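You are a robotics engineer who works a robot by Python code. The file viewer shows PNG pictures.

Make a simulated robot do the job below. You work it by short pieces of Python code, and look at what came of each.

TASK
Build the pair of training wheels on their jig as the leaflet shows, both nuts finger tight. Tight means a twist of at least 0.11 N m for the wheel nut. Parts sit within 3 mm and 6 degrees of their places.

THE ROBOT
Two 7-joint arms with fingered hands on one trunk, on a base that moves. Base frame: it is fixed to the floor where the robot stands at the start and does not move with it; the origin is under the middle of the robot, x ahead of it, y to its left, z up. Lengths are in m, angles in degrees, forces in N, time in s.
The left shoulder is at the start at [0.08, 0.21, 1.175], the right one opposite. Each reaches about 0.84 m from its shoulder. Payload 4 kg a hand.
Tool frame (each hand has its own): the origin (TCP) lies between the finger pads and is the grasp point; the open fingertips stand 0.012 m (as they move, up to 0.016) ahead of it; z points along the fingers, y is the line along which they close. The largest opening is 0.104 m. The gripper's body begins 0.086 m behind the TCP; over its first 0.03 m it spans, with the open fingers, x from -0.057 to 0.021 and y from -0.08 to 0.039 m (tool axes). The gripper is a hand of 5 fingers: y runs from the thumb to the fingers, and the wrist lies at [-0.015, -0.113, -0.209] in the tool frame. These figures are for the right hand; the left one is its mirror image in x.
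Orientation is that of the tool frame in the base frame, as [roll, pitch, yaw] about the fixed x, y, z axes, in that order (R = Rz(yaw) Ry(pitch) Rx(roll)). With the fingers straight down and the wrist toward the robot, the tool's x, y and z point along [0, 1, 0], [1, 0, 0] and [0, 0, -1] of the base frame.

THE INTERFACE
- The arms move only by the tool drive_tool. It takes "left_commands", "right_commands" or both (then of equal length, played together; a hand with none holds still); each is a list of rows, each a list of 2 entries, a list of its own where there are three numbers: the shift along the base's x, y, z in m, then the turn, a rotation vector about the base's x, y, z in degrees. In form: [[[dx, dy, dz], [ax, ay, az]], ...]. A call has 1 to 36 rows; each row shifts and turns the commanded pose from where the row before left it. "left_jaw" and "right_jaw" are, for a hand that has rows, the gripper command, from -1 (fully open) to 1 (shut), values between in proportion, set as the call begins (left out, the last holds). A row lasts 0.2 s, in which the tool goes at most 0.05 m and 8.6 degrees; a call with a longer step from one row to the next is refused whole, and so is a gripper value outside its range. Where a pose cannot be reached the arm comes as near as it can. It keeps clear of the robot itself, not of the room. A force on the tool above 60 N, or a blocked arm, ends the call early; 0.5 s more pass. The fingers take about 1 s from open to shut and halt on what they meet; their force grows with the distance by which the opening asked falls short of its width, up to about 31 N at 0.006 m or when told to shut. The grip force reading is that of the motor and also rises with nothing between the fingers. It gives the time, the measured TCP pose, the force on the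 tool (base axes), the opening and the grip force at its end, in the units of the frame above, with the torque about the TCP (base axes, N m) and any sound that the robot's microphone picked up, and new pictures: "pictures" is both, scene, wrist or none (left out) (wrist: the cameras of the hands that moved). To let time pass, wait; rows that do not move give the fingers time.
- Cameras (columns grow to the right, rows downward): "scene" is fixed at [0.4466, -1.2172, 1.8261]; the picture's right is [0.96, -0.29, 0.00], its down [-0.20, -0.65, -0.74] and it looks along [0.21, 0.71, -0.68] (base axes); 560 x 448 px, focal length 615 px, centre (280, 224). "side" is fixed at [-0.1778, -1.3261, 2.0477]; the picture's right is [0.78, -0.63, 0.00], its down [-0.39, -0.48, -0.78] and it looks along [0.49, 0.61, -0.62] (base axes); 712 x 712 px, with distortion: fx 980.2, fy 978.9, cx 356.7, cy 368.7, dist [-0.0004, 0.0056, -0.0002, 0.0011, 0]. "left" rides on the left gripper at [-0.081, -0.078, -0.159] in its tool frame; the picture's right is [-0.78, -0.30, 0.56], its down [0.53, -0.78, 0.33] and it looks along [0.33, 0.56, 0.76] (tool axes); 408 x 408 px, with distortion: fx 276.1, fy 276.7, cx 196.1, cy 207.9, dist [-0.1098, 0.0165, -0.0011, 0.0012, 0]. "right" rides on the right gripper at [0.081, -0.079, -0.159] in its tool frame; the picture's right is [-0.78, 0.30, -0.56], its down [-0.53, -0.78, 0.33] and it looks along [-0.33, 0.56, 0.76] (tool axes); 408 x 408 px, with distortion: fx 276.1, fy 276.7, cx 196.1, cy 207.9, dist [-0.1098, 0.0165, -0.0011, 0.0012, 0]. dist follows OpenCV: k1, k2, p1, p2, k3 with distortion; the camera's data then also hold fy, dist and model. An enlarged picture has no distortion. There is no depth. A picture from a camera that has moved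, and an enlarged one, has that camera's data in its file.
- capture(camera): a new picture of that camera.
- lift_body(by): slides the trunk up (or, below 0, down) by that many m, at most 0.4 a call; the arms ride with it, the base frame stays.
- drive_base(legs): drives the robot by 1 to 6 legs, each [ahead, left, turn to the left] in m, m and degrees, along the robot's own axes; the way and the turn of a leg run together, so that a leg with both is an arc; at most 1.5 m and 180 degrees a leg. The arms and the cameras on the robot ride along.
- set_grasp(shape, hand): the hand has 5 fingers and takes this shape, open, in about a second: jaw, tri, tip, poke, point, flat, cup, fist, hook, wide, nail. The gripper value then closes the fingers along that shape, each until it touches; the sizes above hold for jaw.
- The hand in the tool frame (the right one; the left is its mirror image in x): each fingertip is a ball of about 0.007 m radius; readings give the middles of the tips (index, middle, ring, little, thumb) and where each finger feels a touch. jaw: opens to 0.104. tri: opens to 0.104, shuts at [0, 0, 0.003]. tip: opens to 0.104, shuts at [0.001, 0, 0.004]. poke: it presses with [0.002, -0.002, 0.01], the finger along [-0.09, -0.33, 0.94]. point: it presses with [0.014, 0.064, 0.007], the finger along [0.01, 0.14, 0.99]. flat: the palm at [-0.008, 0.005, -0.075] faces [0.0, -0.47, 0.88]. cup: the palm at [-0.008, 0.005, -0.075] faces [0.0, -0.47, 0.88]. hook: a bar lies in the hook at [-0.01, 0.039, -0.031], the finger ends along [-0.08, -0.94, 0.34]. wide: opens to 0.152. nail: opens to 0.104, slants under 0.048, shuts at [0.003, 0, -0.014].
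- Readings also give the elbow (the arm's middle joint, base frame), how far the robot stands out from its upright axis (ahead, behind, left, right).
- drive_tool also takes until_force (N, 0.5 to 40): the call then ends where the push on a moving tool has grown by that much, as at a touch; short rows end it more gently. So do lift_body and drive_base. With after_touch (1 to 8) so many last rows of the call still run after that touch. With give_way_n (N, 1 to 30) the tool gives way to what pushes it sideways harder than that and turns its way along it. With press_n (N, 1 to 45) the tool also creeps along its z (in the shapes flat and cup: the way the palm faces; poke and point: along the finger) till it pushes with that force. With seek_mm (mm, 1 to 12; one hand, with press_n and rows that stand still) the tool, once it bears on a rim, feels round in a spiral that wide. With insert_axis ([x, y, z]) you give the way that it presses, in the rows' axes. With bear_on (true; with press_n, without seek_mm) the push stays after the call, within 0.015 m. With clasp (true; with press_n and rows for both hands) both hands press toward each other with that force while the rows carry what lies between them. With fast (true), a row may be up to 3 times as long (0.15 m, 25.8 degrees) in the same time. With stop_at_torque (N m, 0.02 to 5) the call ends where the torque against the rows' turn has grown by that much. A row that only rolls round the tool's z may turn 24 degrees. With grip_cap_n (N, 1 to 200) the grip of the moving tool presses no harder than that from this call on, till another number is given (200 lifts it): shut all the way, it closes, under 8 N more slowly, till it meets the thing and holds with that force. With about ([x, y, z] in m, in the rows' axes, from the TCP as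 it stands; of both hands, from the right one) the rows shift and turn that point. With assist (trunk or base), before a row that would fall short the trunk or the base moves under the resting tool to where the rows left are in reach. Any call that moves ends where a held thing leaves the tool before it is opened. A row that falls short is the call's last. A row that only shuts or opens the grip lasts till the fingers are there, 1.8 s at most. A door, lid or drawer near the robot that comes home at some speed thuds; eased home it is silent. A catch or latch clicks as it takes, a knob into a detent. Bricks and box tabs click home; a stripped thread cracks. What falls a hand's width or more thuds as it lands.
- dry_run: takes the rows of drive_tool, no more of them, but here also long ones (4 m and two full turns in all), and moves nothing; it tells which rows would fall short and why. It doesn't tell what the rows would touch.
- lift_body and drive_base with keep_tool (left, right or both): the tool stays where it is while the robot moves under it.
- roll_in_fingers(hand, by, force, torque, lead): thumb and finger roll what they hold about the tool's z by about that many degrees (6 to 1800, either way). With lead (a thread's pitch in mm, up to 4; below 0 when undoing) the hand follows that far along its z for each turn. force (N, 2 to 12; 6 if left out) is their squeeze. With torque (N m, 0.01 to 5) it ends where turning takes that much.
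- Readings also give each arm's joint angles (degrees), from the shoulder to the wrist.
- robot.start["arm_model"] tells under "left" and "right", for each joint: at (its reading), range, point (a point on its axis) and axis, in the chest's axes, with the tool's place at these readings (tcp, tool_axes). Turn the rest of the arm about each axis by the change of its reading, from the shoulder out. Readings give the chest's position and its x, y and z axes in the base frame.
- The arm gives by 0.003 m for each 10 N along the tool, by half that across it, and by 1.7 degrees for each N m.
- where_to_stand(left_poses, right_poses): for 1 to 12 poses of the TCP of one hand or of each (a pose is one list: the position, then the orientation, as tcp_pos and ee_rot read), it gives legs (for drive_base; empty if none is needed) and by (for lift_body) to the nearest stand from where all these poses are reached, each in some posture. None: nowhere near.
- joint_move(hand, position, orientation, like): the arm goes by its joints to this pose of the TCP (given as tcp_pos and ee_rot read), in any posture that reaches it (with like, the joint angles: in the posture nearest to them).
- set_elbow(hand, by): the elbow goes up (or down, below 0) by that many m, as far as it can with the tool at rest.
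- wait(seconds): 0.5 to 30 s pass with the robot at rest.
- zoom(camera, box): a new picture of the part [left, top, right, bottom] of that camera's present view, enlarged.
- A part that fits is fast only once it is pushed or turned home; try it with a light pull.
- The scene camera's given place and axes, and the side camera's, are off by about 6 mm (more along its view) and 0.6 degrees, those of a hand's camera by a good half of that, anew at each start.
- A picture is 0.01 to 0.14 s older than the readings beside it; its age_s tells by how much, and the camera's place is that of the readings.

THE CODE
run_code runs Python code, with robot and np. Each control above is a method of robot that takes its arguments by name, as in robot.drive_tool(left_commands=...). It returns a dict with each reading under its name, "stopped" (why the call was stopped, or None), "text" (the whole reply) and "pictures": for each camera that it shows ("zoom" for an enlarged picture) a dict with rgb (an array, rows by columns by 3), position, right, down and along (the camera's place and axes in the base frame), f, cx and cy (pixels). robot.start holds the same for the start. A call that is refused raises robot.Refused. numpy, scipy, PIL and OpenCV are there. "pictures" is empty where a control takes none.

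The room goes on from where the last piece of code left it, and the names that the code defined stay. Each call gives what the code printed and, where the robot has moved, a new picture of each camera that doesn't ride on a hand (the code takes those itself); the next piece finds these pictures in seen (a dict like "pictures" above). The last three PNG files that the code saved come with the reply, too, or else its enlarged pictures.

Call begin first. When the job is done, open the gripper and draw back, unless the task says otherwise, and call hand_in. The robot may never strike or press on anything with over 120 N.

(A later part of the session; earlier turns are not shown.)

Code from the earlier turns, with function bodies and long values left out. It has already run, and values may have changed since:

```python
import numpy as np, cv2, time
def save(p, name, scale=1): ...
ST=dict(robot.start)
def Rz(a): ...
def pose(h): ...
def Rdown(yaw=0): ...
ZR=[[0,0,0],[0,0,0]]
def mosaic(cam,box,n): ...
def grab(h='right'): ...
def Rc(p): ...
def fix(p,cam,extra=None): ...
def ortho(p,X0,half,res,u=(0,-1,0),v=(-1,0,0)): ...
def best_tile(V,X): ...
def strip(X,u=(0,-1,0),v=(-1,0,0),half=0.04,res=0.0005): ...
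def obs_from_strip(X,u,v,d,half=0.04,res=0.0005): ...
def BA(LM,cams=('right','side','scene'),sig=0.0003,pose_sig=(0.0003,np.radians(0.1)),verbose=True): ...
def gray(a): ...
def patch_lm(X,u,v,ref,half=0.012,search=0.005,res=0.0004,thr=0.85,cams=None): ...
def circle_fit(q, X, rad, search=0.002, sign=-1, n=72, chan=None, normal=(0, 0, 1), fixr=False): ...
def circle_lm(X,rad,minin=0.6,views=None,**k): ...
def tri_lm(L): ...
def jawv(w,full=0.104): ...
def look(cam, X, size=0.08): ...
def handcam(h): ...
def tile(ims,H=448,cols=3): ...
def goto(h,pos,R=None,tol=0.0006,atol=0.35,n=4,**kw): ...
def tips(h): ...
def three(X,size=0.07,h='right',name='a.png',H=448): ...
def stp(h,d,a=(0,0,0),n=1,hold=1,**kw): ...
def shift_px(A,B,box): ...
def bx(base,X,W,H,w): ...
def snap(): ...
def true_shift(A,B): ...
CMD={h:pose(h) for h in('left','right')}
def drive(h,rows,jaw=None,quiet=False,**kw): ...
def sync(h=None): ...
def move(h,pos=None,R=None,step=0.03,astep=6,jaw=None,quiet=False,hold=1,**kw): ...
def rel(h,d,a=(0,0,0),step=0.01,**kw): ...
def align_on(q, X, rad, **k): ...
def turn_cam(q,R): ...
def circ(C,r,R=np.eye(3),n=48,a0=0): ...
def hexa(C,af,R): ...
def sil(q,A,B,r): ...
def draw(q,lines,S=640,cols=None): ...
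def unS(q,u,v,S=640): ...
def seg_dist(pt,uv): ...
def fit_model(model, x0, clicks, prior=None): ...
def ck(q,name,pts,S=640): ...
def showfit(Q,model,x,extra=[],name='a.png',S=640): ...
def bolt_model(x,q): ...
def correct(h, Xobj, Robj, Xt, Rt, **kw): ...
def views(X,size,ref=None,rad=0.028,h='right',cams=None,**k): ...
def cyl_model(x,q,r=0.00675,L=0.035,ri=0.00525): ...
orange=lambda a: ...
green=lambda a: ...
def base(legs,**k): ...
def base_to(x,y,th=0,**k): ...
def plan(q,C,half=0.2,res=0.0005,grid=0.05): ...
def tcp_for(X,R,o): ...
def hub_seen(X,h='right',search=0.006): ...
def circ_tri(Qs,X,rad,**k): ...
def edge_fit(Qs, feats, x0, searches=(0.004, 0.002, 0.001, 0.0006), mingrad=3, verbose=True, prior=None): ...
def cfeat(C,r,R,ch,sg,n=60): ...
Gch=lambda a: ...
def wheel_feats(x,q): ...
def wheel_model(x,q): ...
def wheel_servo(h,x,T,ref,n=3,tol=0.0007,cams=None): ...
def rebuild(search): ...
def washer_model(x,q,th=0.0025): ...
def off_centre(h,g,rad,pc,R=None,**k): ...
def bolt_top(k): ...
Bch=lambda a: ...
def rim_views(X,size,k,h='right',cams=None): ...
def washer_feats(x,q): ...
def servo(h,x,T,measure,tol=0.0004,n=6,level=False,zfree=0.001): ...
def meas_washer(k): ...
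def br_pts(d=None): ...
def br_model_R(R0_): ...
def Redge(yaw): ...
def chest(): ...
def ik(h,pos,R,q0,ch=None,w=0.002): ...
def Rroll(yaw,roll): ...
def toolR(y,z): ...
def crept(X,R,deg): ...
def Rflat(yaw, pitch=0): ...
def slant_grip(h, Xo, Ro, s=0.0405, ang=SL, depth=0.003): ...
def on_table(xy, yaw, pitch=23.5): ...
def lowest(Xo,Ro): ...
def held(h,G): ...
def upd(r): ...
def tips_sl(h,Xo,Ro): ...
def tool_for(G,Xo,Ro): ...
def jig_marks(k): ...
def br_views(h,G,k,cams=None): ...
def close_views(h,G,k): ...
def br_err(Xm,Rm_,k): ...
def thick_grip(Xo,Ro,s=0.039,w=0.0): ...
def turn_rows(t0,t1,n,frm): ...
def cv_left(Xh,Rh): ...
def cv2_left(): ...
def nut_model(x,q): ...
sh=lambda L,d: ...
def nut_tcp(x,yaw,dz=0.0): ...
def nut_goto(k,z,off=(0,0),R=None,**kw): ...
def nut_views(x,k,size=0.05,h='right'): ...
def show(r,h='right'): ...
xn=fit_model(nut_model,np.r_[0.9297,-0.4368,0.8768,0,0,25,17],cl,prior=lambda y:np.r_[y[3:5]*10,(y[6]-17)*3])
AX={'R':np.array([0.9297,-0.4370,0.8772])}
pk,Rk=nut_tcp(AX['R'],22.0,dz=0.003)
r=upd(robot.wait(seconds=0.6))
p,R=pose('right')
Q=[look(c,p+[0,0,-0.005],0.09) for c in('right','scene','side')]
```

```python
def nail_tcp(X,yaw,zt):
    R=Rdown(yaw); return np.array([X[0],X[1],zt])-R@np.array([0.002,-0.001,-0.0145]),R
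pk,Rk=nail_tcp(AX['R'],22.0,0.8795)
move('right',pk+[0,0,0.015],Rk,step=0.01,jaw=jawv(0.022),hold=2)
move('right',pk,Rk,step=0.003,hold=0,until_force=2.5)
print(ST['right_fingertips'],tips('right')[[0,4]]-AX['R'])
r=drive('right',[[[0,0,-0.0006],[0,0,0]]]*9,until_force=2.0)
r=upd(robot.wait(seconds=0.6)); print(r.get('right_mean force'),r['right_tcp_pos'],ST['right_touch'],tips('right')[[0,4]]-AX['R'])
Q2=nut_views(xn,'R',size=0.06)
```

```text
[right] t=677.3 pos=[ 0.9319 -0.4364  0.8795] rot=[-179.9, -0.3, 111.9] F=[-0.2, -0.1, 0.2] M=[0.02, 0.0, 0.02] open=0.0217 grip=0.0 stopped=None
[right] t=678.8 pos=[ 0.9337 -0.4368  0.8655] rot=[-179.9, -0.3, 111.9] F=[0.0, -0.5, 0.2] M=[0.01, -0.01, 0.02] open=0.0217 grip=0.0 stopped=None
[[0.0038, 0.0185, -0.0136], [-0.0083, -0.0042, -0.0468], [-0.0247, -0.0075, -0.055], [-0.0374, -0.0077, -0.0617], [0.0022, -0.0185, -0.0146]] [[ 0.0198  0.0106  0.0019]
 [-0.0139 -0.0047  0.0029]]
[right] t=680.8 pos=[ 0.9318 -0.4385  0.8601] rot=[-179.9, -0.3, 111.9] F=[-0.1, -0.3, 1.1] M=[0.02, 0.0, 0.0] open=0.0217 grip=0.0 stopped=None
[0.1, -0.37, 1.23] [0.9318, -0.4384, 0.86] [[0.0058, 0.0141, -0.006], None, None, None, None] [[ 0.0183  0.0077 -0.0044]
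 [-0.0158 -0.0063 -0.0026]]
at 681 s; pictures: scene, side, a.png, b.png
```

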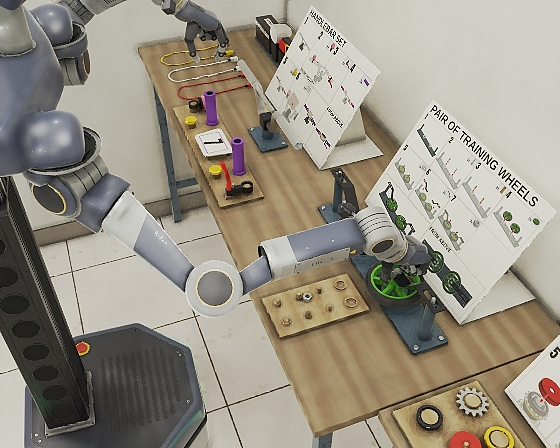

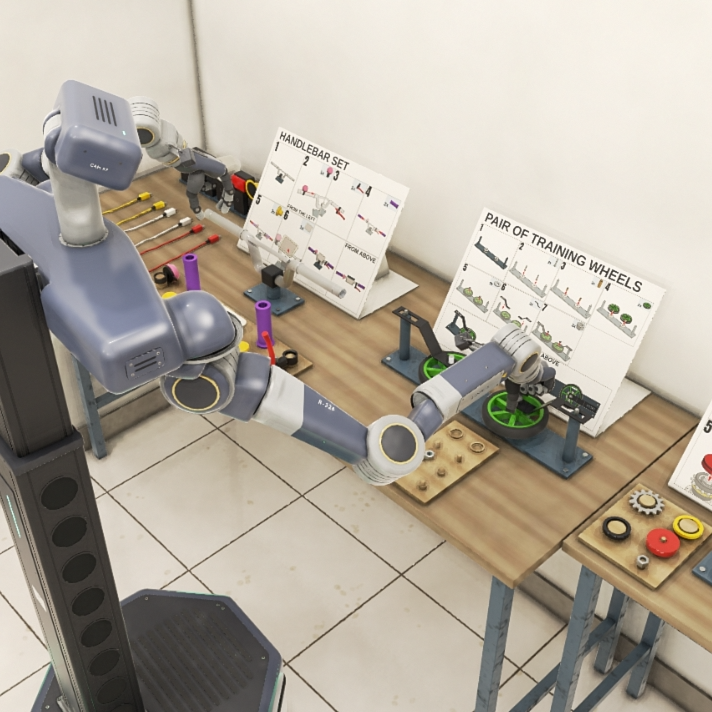

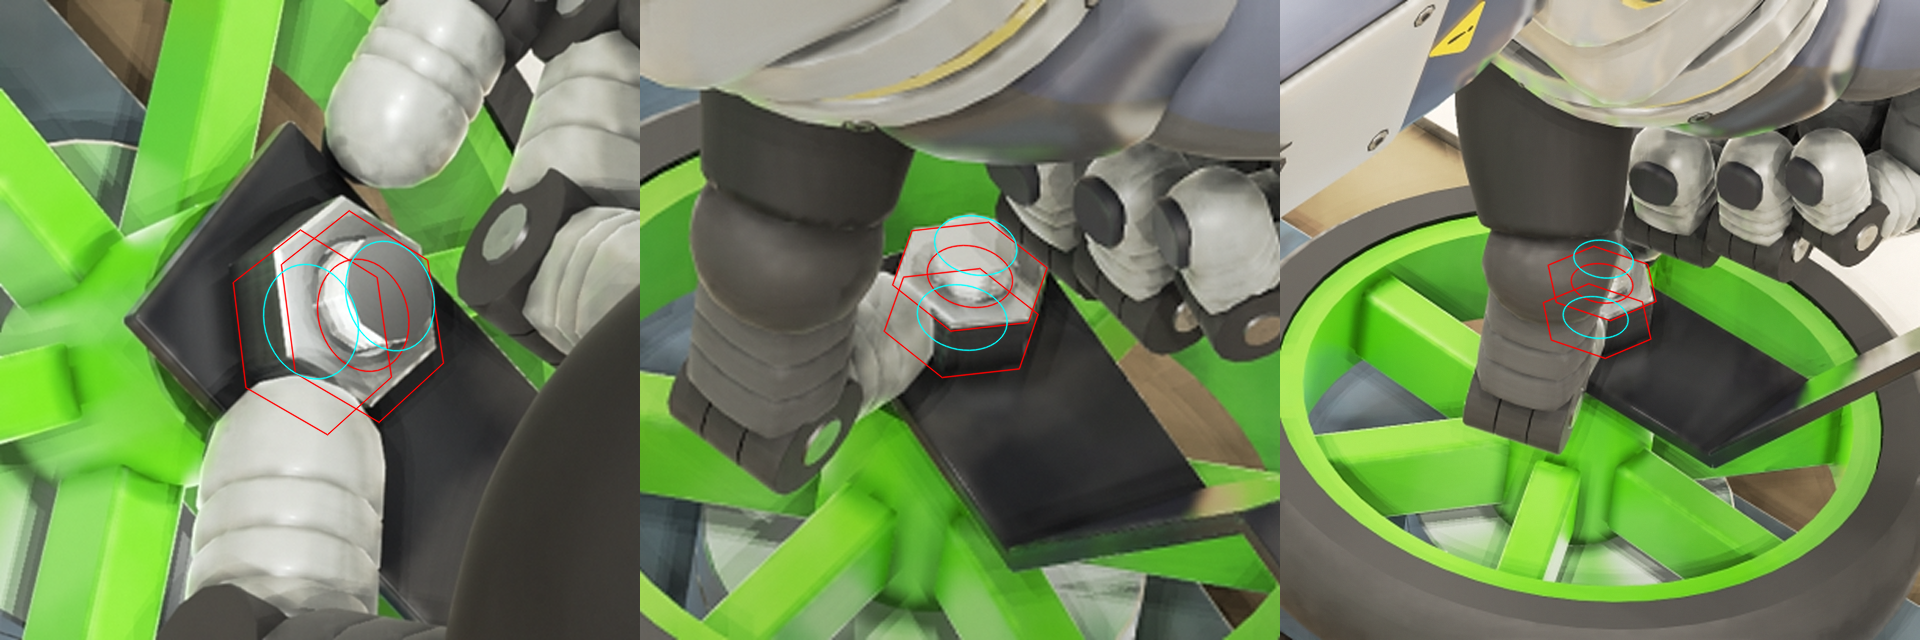

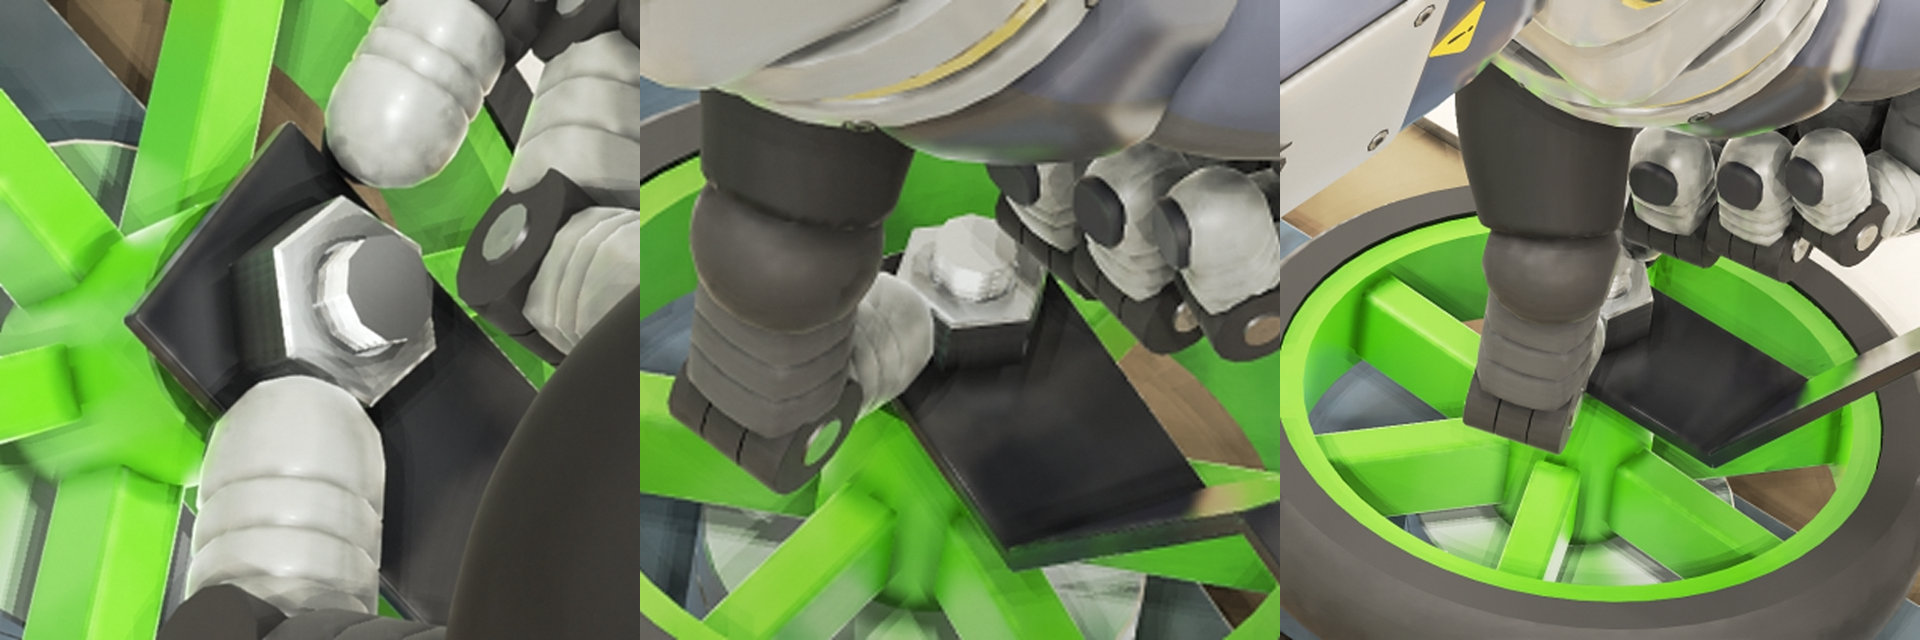

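```python
def rep(h='right',X=None):
    X=AX['R'] if X is None else X
    p,R=pose(h); T=[None if t is None else ((p+R@np.array(t)-X)*1000).round(1) for t in (ST[h+'_touch'] or [None]*5)]
    print('  F',ST.get(h+'_mean force'),'M',ST[h+'_moment'],'grip',ST[h+'_finger_force'],'z',p[2],'yaw',round(ST[h+'_ee_rot'][2]-90,1),'touch',[t for t in T if t is not None],'tips',((tips(h)[[0,4]]-X)*1000).round(1).tolist())
drive('right',[ZR]*3,jaw=1,grip_cap_n=6,quiet=True); rep()
drive('right',[ZR]*3,jaw=1,grip_cap_n=10,quiet=True); rep()
drive('right',[ZR]*3,jaw=1,grip_cap_n=14,quiet=True); rep()
Q2=nut_views(xn,'R',size=0.06)
```

```text
F [-0.06, -0.07, 0.74] M [-0.02, -0.02, 0.02] grip 6.1 z 0.8596 yaw 22.0 touch [array([ 9. ,  2. , -7.6]), array([-7.7, -3.4, -3.2])] tips [[12.7, 5.6, -3.8], [-13.2, -4.9, -2.3]]
  F [-0.14, -0.15, 1.52] M [0.02, -0.04, 0.02] grip 10.4 z 0.8598 yaw 21.8 touch [array([ 9. ,  3. , -7.2]), array([-6.8, -3.6, -4.7])] tips [[12.9, 8.3, -4.4], [-13.1, -4.0, -2.1]]
  F [0.16, -1.4, 1.88] M [0.05, -0.05, -0.05] grip 14.0 z 0.8597 yaw 21.8 touch [array([ 8.7,  4.1, -7.8]), array([-6.8, -2.8, -5.5])] tips [[11.7, 9.3, -4.9], [-13.1, -4.0, -2.2]]
at 685 s; pictures: scene, side, a.png, b.png
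```

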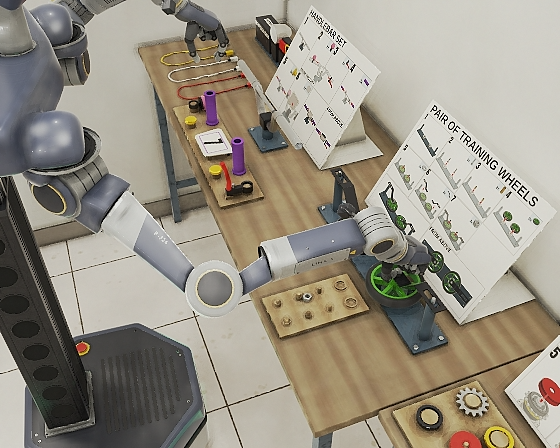

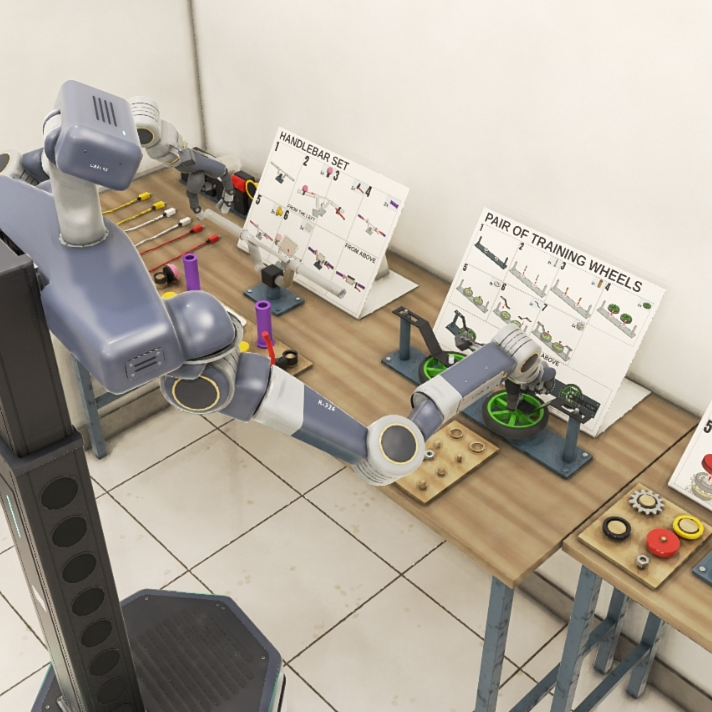

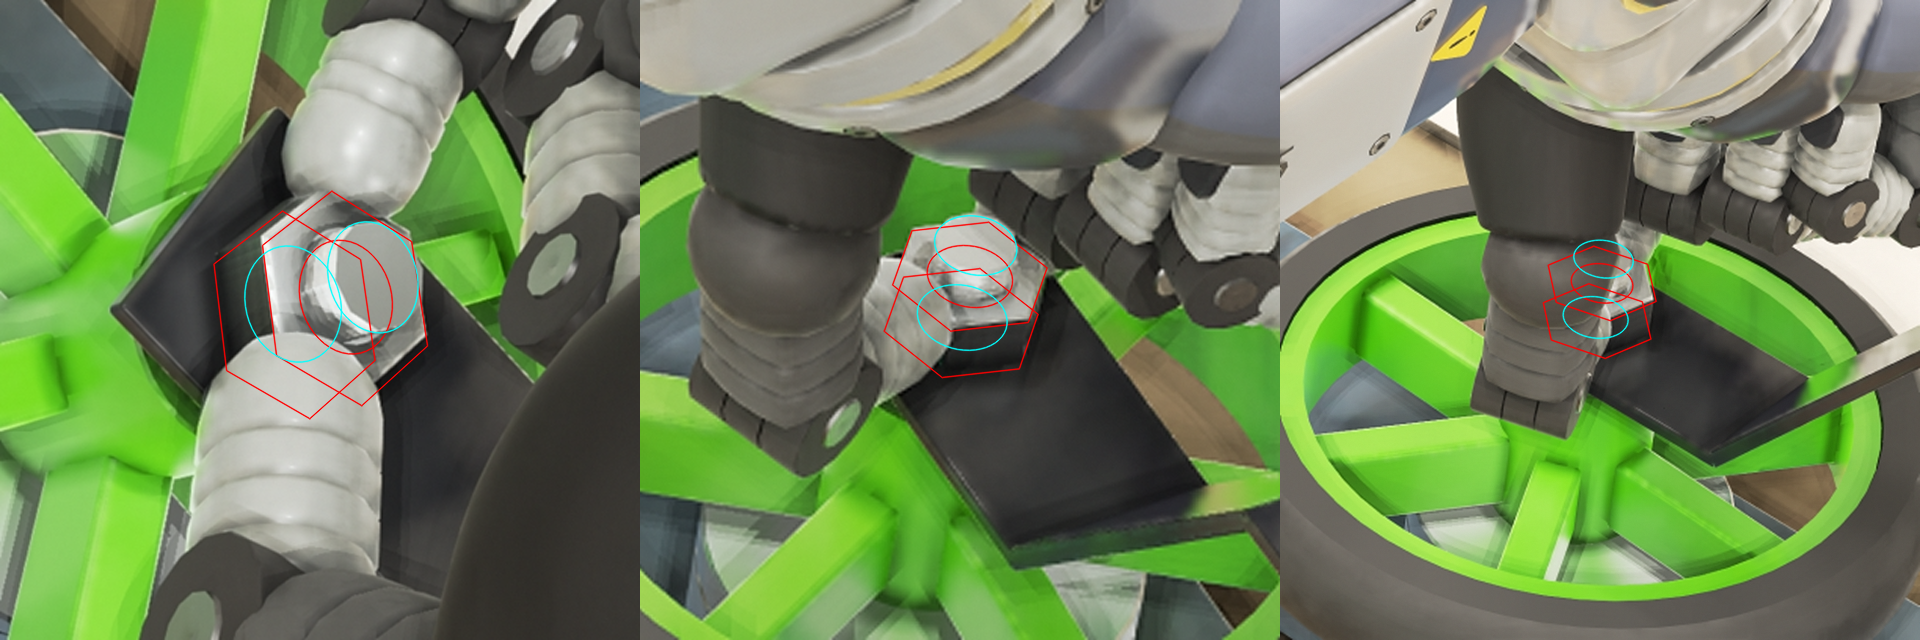

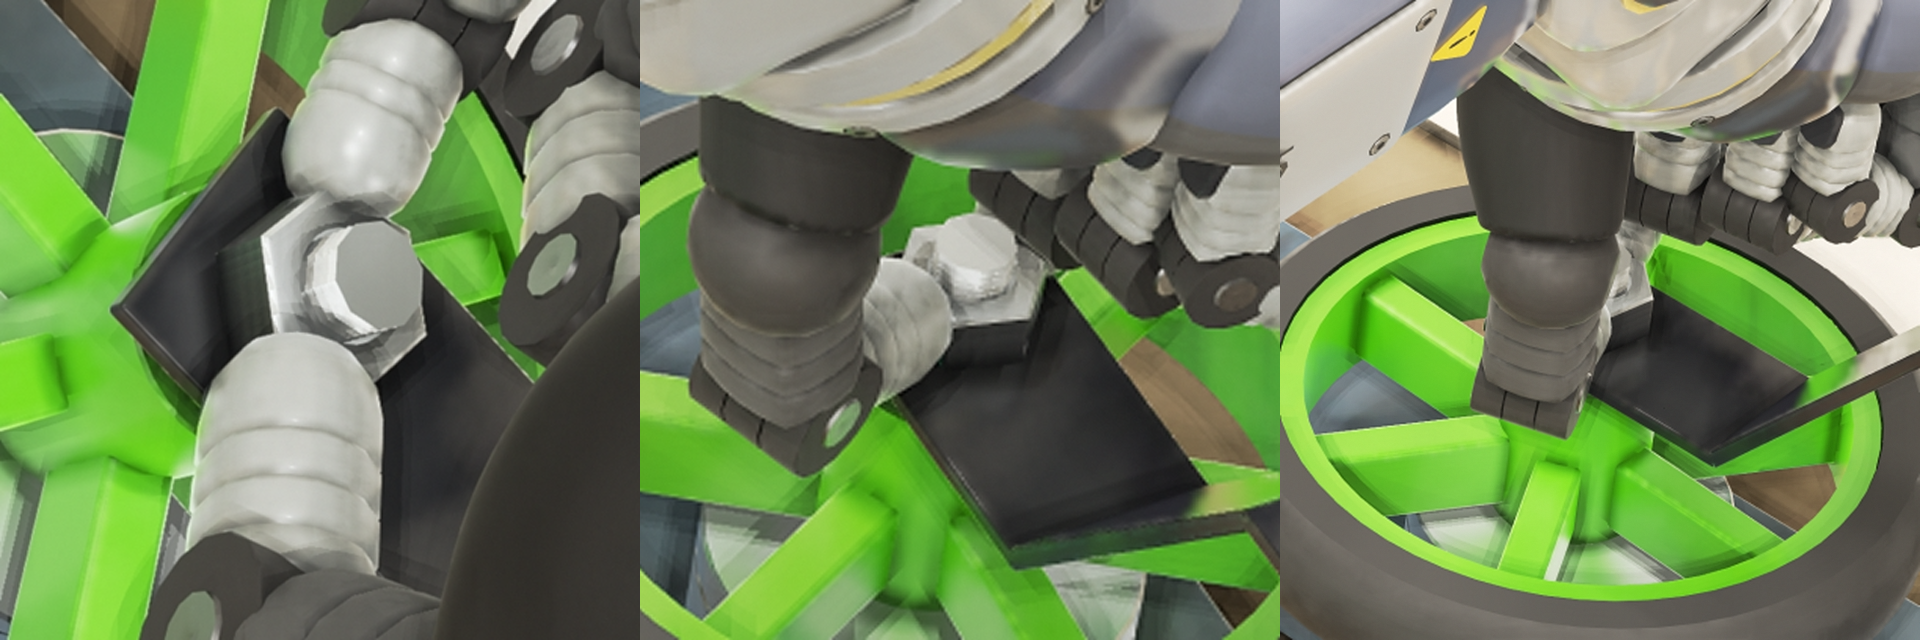

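```python
def turn(h,X,deg,step=3,hold=2,dz=0.0,**kw):
    n=max(1,int(round(abs(deg)/step))); p=CMD[h][0].copy(); rows=[]
    for i in range(n):
        q=np.array(X)+Rz(deg/n)@(p-np.array(X)); q[2]=p[2]+dz/n; rows.append([[float(v) for v in q-p],[0,0,float(deg/n)]]); p=q
    return drive(h,rows+[ZR]*hold,quiet=True,**kw)
def nut_yaw(q,X,y0):
    def feats(x,q_):
        R=Rz(x[3]); Hx=hexa(np.array([x[0],x[1],X[2]]),0.0168,R); out=[]
        for i in range(6):
            t=np.linspace(0.15,0.85,10)[:,None]; Pn=Hx[i]+(Hx[i+1]-Hx[i])*t; d=(Hx[i]+Hx[i+1])/2-[x[0],x[1],X[2]]
            out.append((Pn,np.tile(d/np.linalg.norm(d),(10,1)),Bch,0))
        return out
    return edge_fit(q,feats,np.r_[X,y0],searches=(0.0012,0.0008,0.0005),prior=lambda y:[(y[2]-X[2])*1000],verbose=False)
for i in range(3):
    r=turn('right',AX['R'],-8,step=4,stop_at_torque=0.15); rep(); print(r['stopped'])
    if r['stopped'] or r['right_moment'][2]>0.13: break
Q2=nut_views(xn,'R',size=0.06)
```

```text
F [-0.38, -1.22, 2.66] M [0.04, 0.01, 0.06] grip 13.7 z 0.8597 yaw 14.1 touch [array([ 9.5,  1.8, -8.5]), array([-7. , -0.6, -4.2])] tips [[13.1, 8.3, -4.8], [-12.7, -3.3, -3.1]]
None
  F [-0.57, 0.38, 1.67] M [0.0, -0.02, 0.1] grip 13.9 z 0.8598 yaw 6.3 touch [array([10. ,  1.1, -8.7]), array([-8. ,  1.4, -4.7])] tips [[14.5, 6.3, -4.7], [-12.7, 0.0, -2.3]]
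None
  F [-0.54, 0.4, 2.27] M [-0.01, 0.0, 0.15] grip 14.2 z 0.8598 yaw -1.7 touch [array([10.7, -0.2, -7.4]), array([-7.4,  1.2, -5.3])] tips [[15.4, 4.3, -4.8], [-12.4, 1.8, -2.3]]
None
at 688 s; pictures: scene, side, a.png, b.png
```

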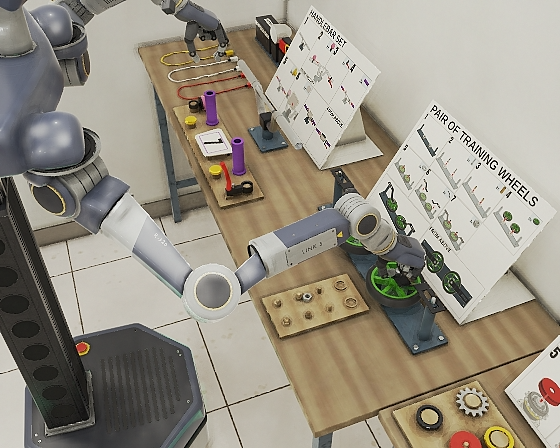

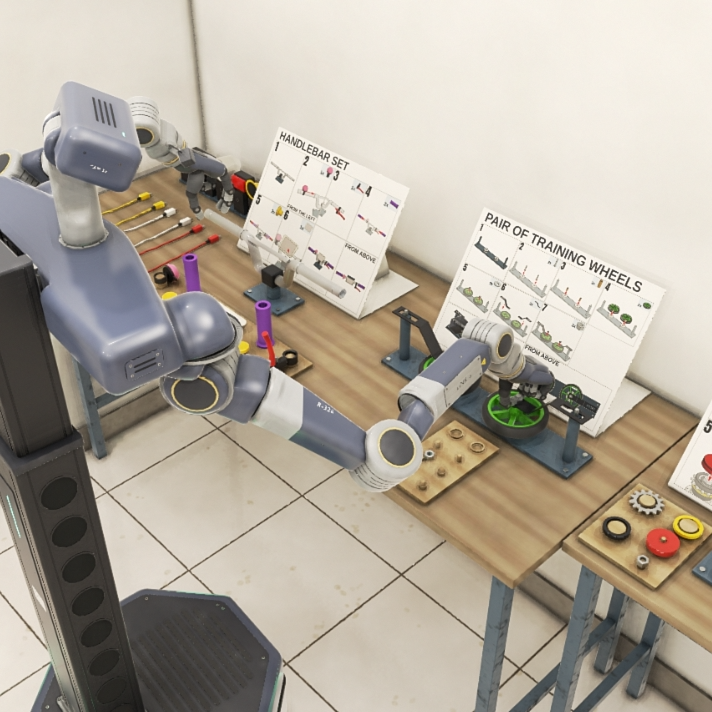

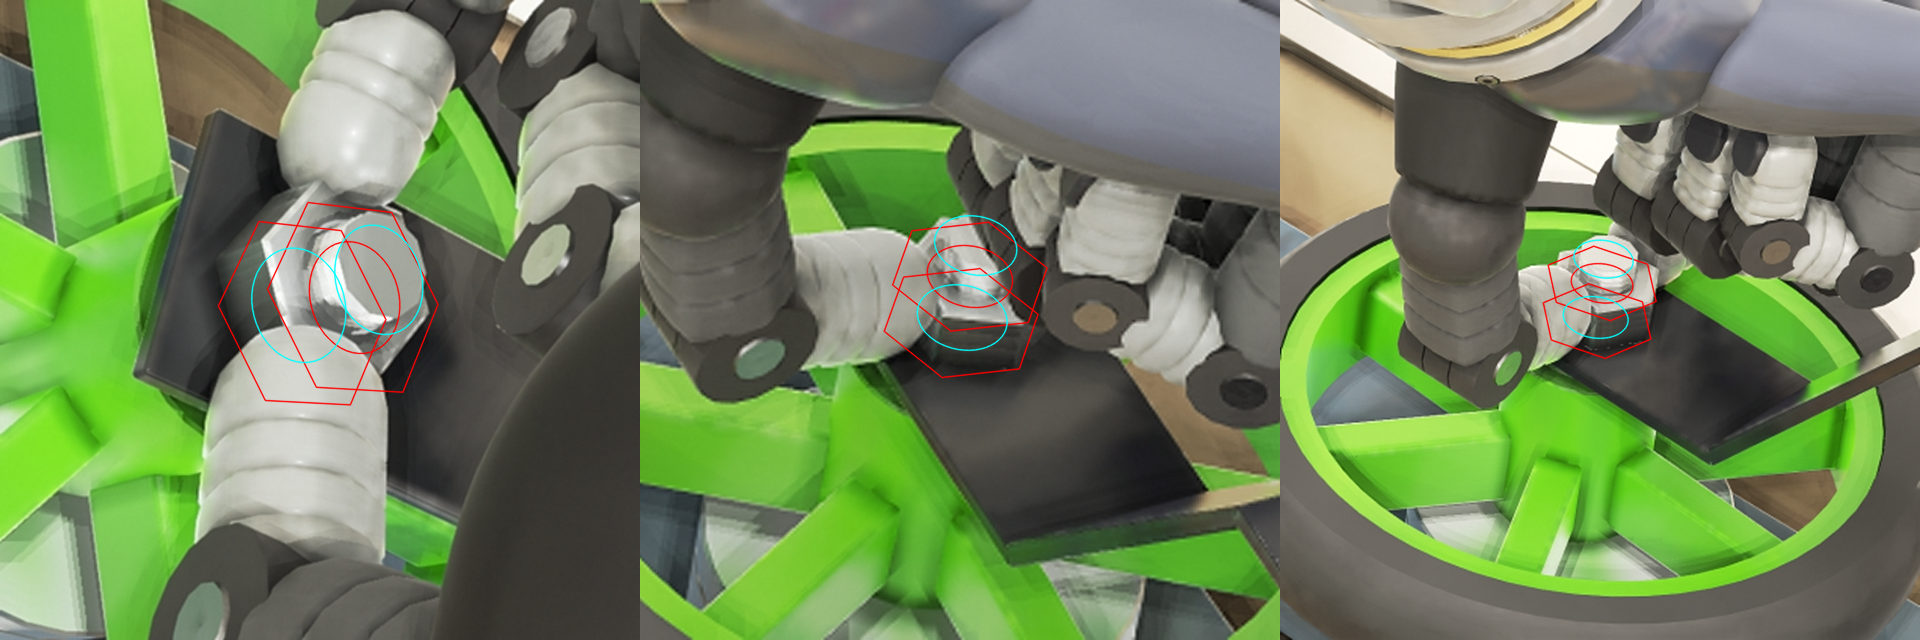

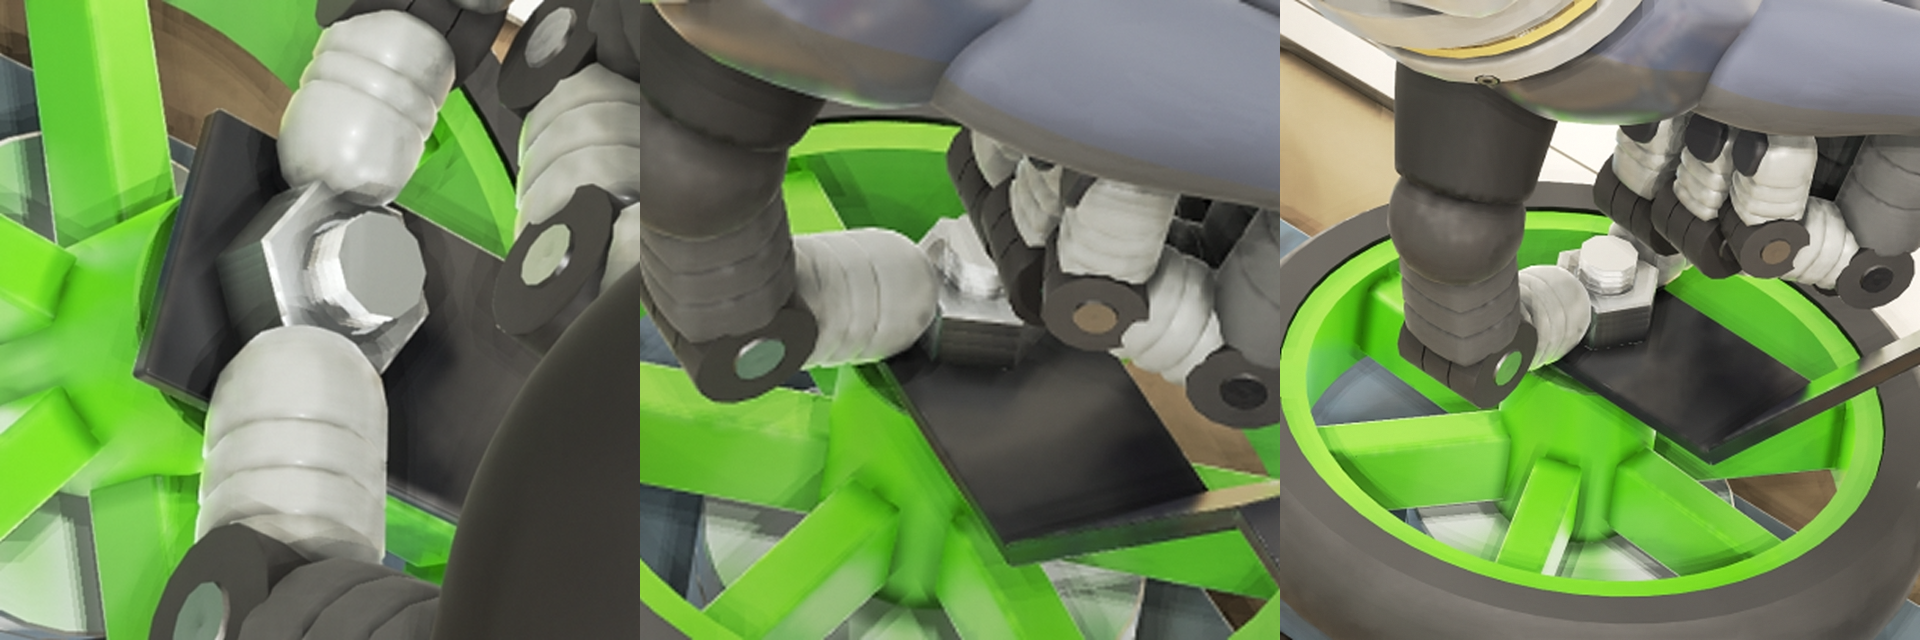

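```python
def torque(h='right',n=6):
    M=[]
    for i in range(n): r=drive(h,[ZR],quiet=True); M.append(r[h+'_moment'][2])
    print('  Mz',M,'mean',round(float(np.mean(M)),3)); return np.mean(M)
torque(); rep()
r=turn('right',AX['R'],-8,step=4,stop_at_torque=0.1); rep(); print(r['stopped']); torque()
Q2=nut_views(xn,'R',size=0.05)
```

```text
Mz [0.1, 0.12, 0.1, 0.12, 0.12, 0.13] mean 0.115
  F [-1.48, 0.69, 1.4] M [0.01, -0.05, 0.13] grip 14.0 z 0.8607 yaw -1.7 touch [array([12.1, -1.3, -7.3]), array([-5.5,  2.7, -4.8])] tips [[17.1, 3.7, -3.9], [-10.2, 1.6, -2.4]]
  F [0.29, -1.28, 1.52] M [0.05, 0.0, 0.11] grip 14.1 z 0.8609 yaw -9.9 touch [array([10.2, -3.3, -7.2]), array([-7.9,  4. , -4.7])] tips [[15.4, 0.6, -3.6], [-12.4, 3.6, -1.4]]
None
  Mz [0.14, 0.16, 0.12, 0.11, 0.14, 0.17] mean 0.14
at 692 s; pictures: scene, side, a.png, b.png
```

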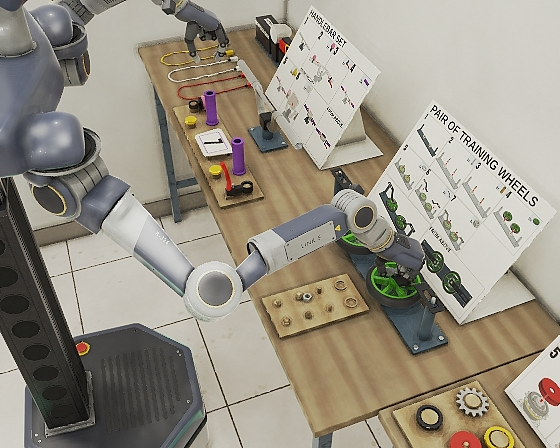

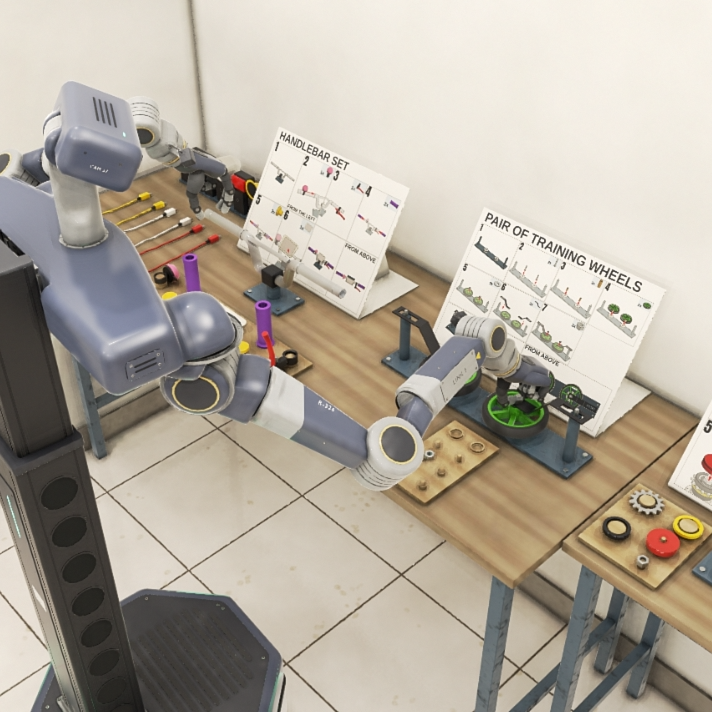

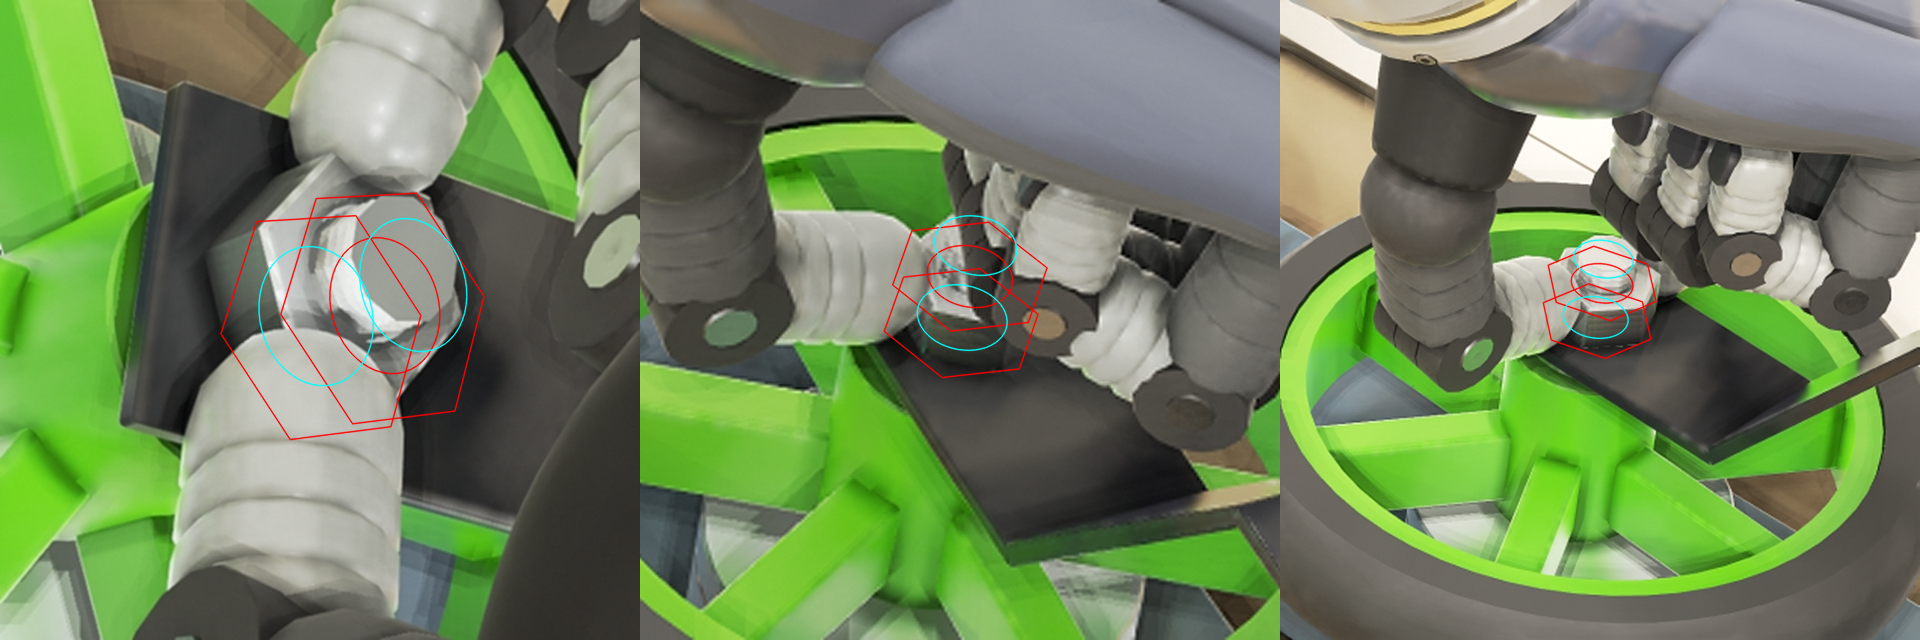

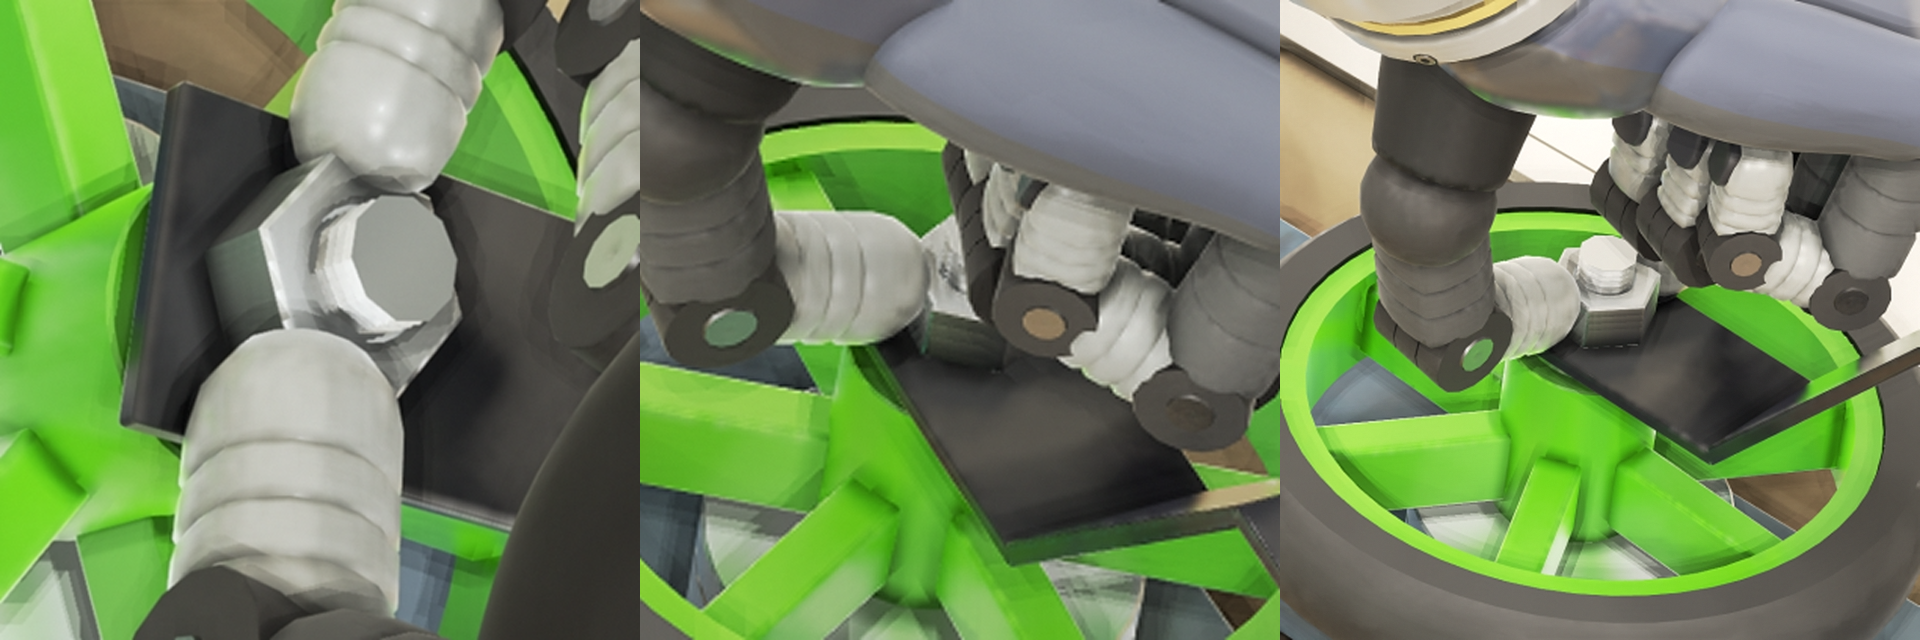

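```python
drive('right',[ZR]*2,jaw=1,grip_cap_n=18,quiet=True); rep()
for i in range(2):
    r=turn('right',AX['R'],-6,step=3,stop_at_torque=0.1); rep(); t=torque(n=5)
    if t>0.18 or r['stopped']: break
Q2=nut_views(xn,'R',size=0.05)
```

```text
F [0.46, -1.74, 2.44] M [-0.02, -0.01, 0.17] grip 18.3 z 0.8608 yaw -9.8 touch [array([10. , -4.3, -7.6]), array([-7.3,  2.3, -5.3])] tips [[15.1, -0.3, -3.2], [-12.5, 3.3, -0.2]]
  F [2.75, -0.46, 2.44] M [0.0, -0.06, 0.13] grip 18.2 z 0.8596 yaw -15.7 touch [array([10.5, -5.7, -9.6]), array([-5.8,  3.4, -5.4])] tips [[16.3, -1.8, -4.4], [-10.8, 4.6, -1.3]]
  Mz [0.2, 0.16, 0.19, 0.16, 0.19] mean 0.18
at 695 s; pictures: scene, side, a.png, b.png
```

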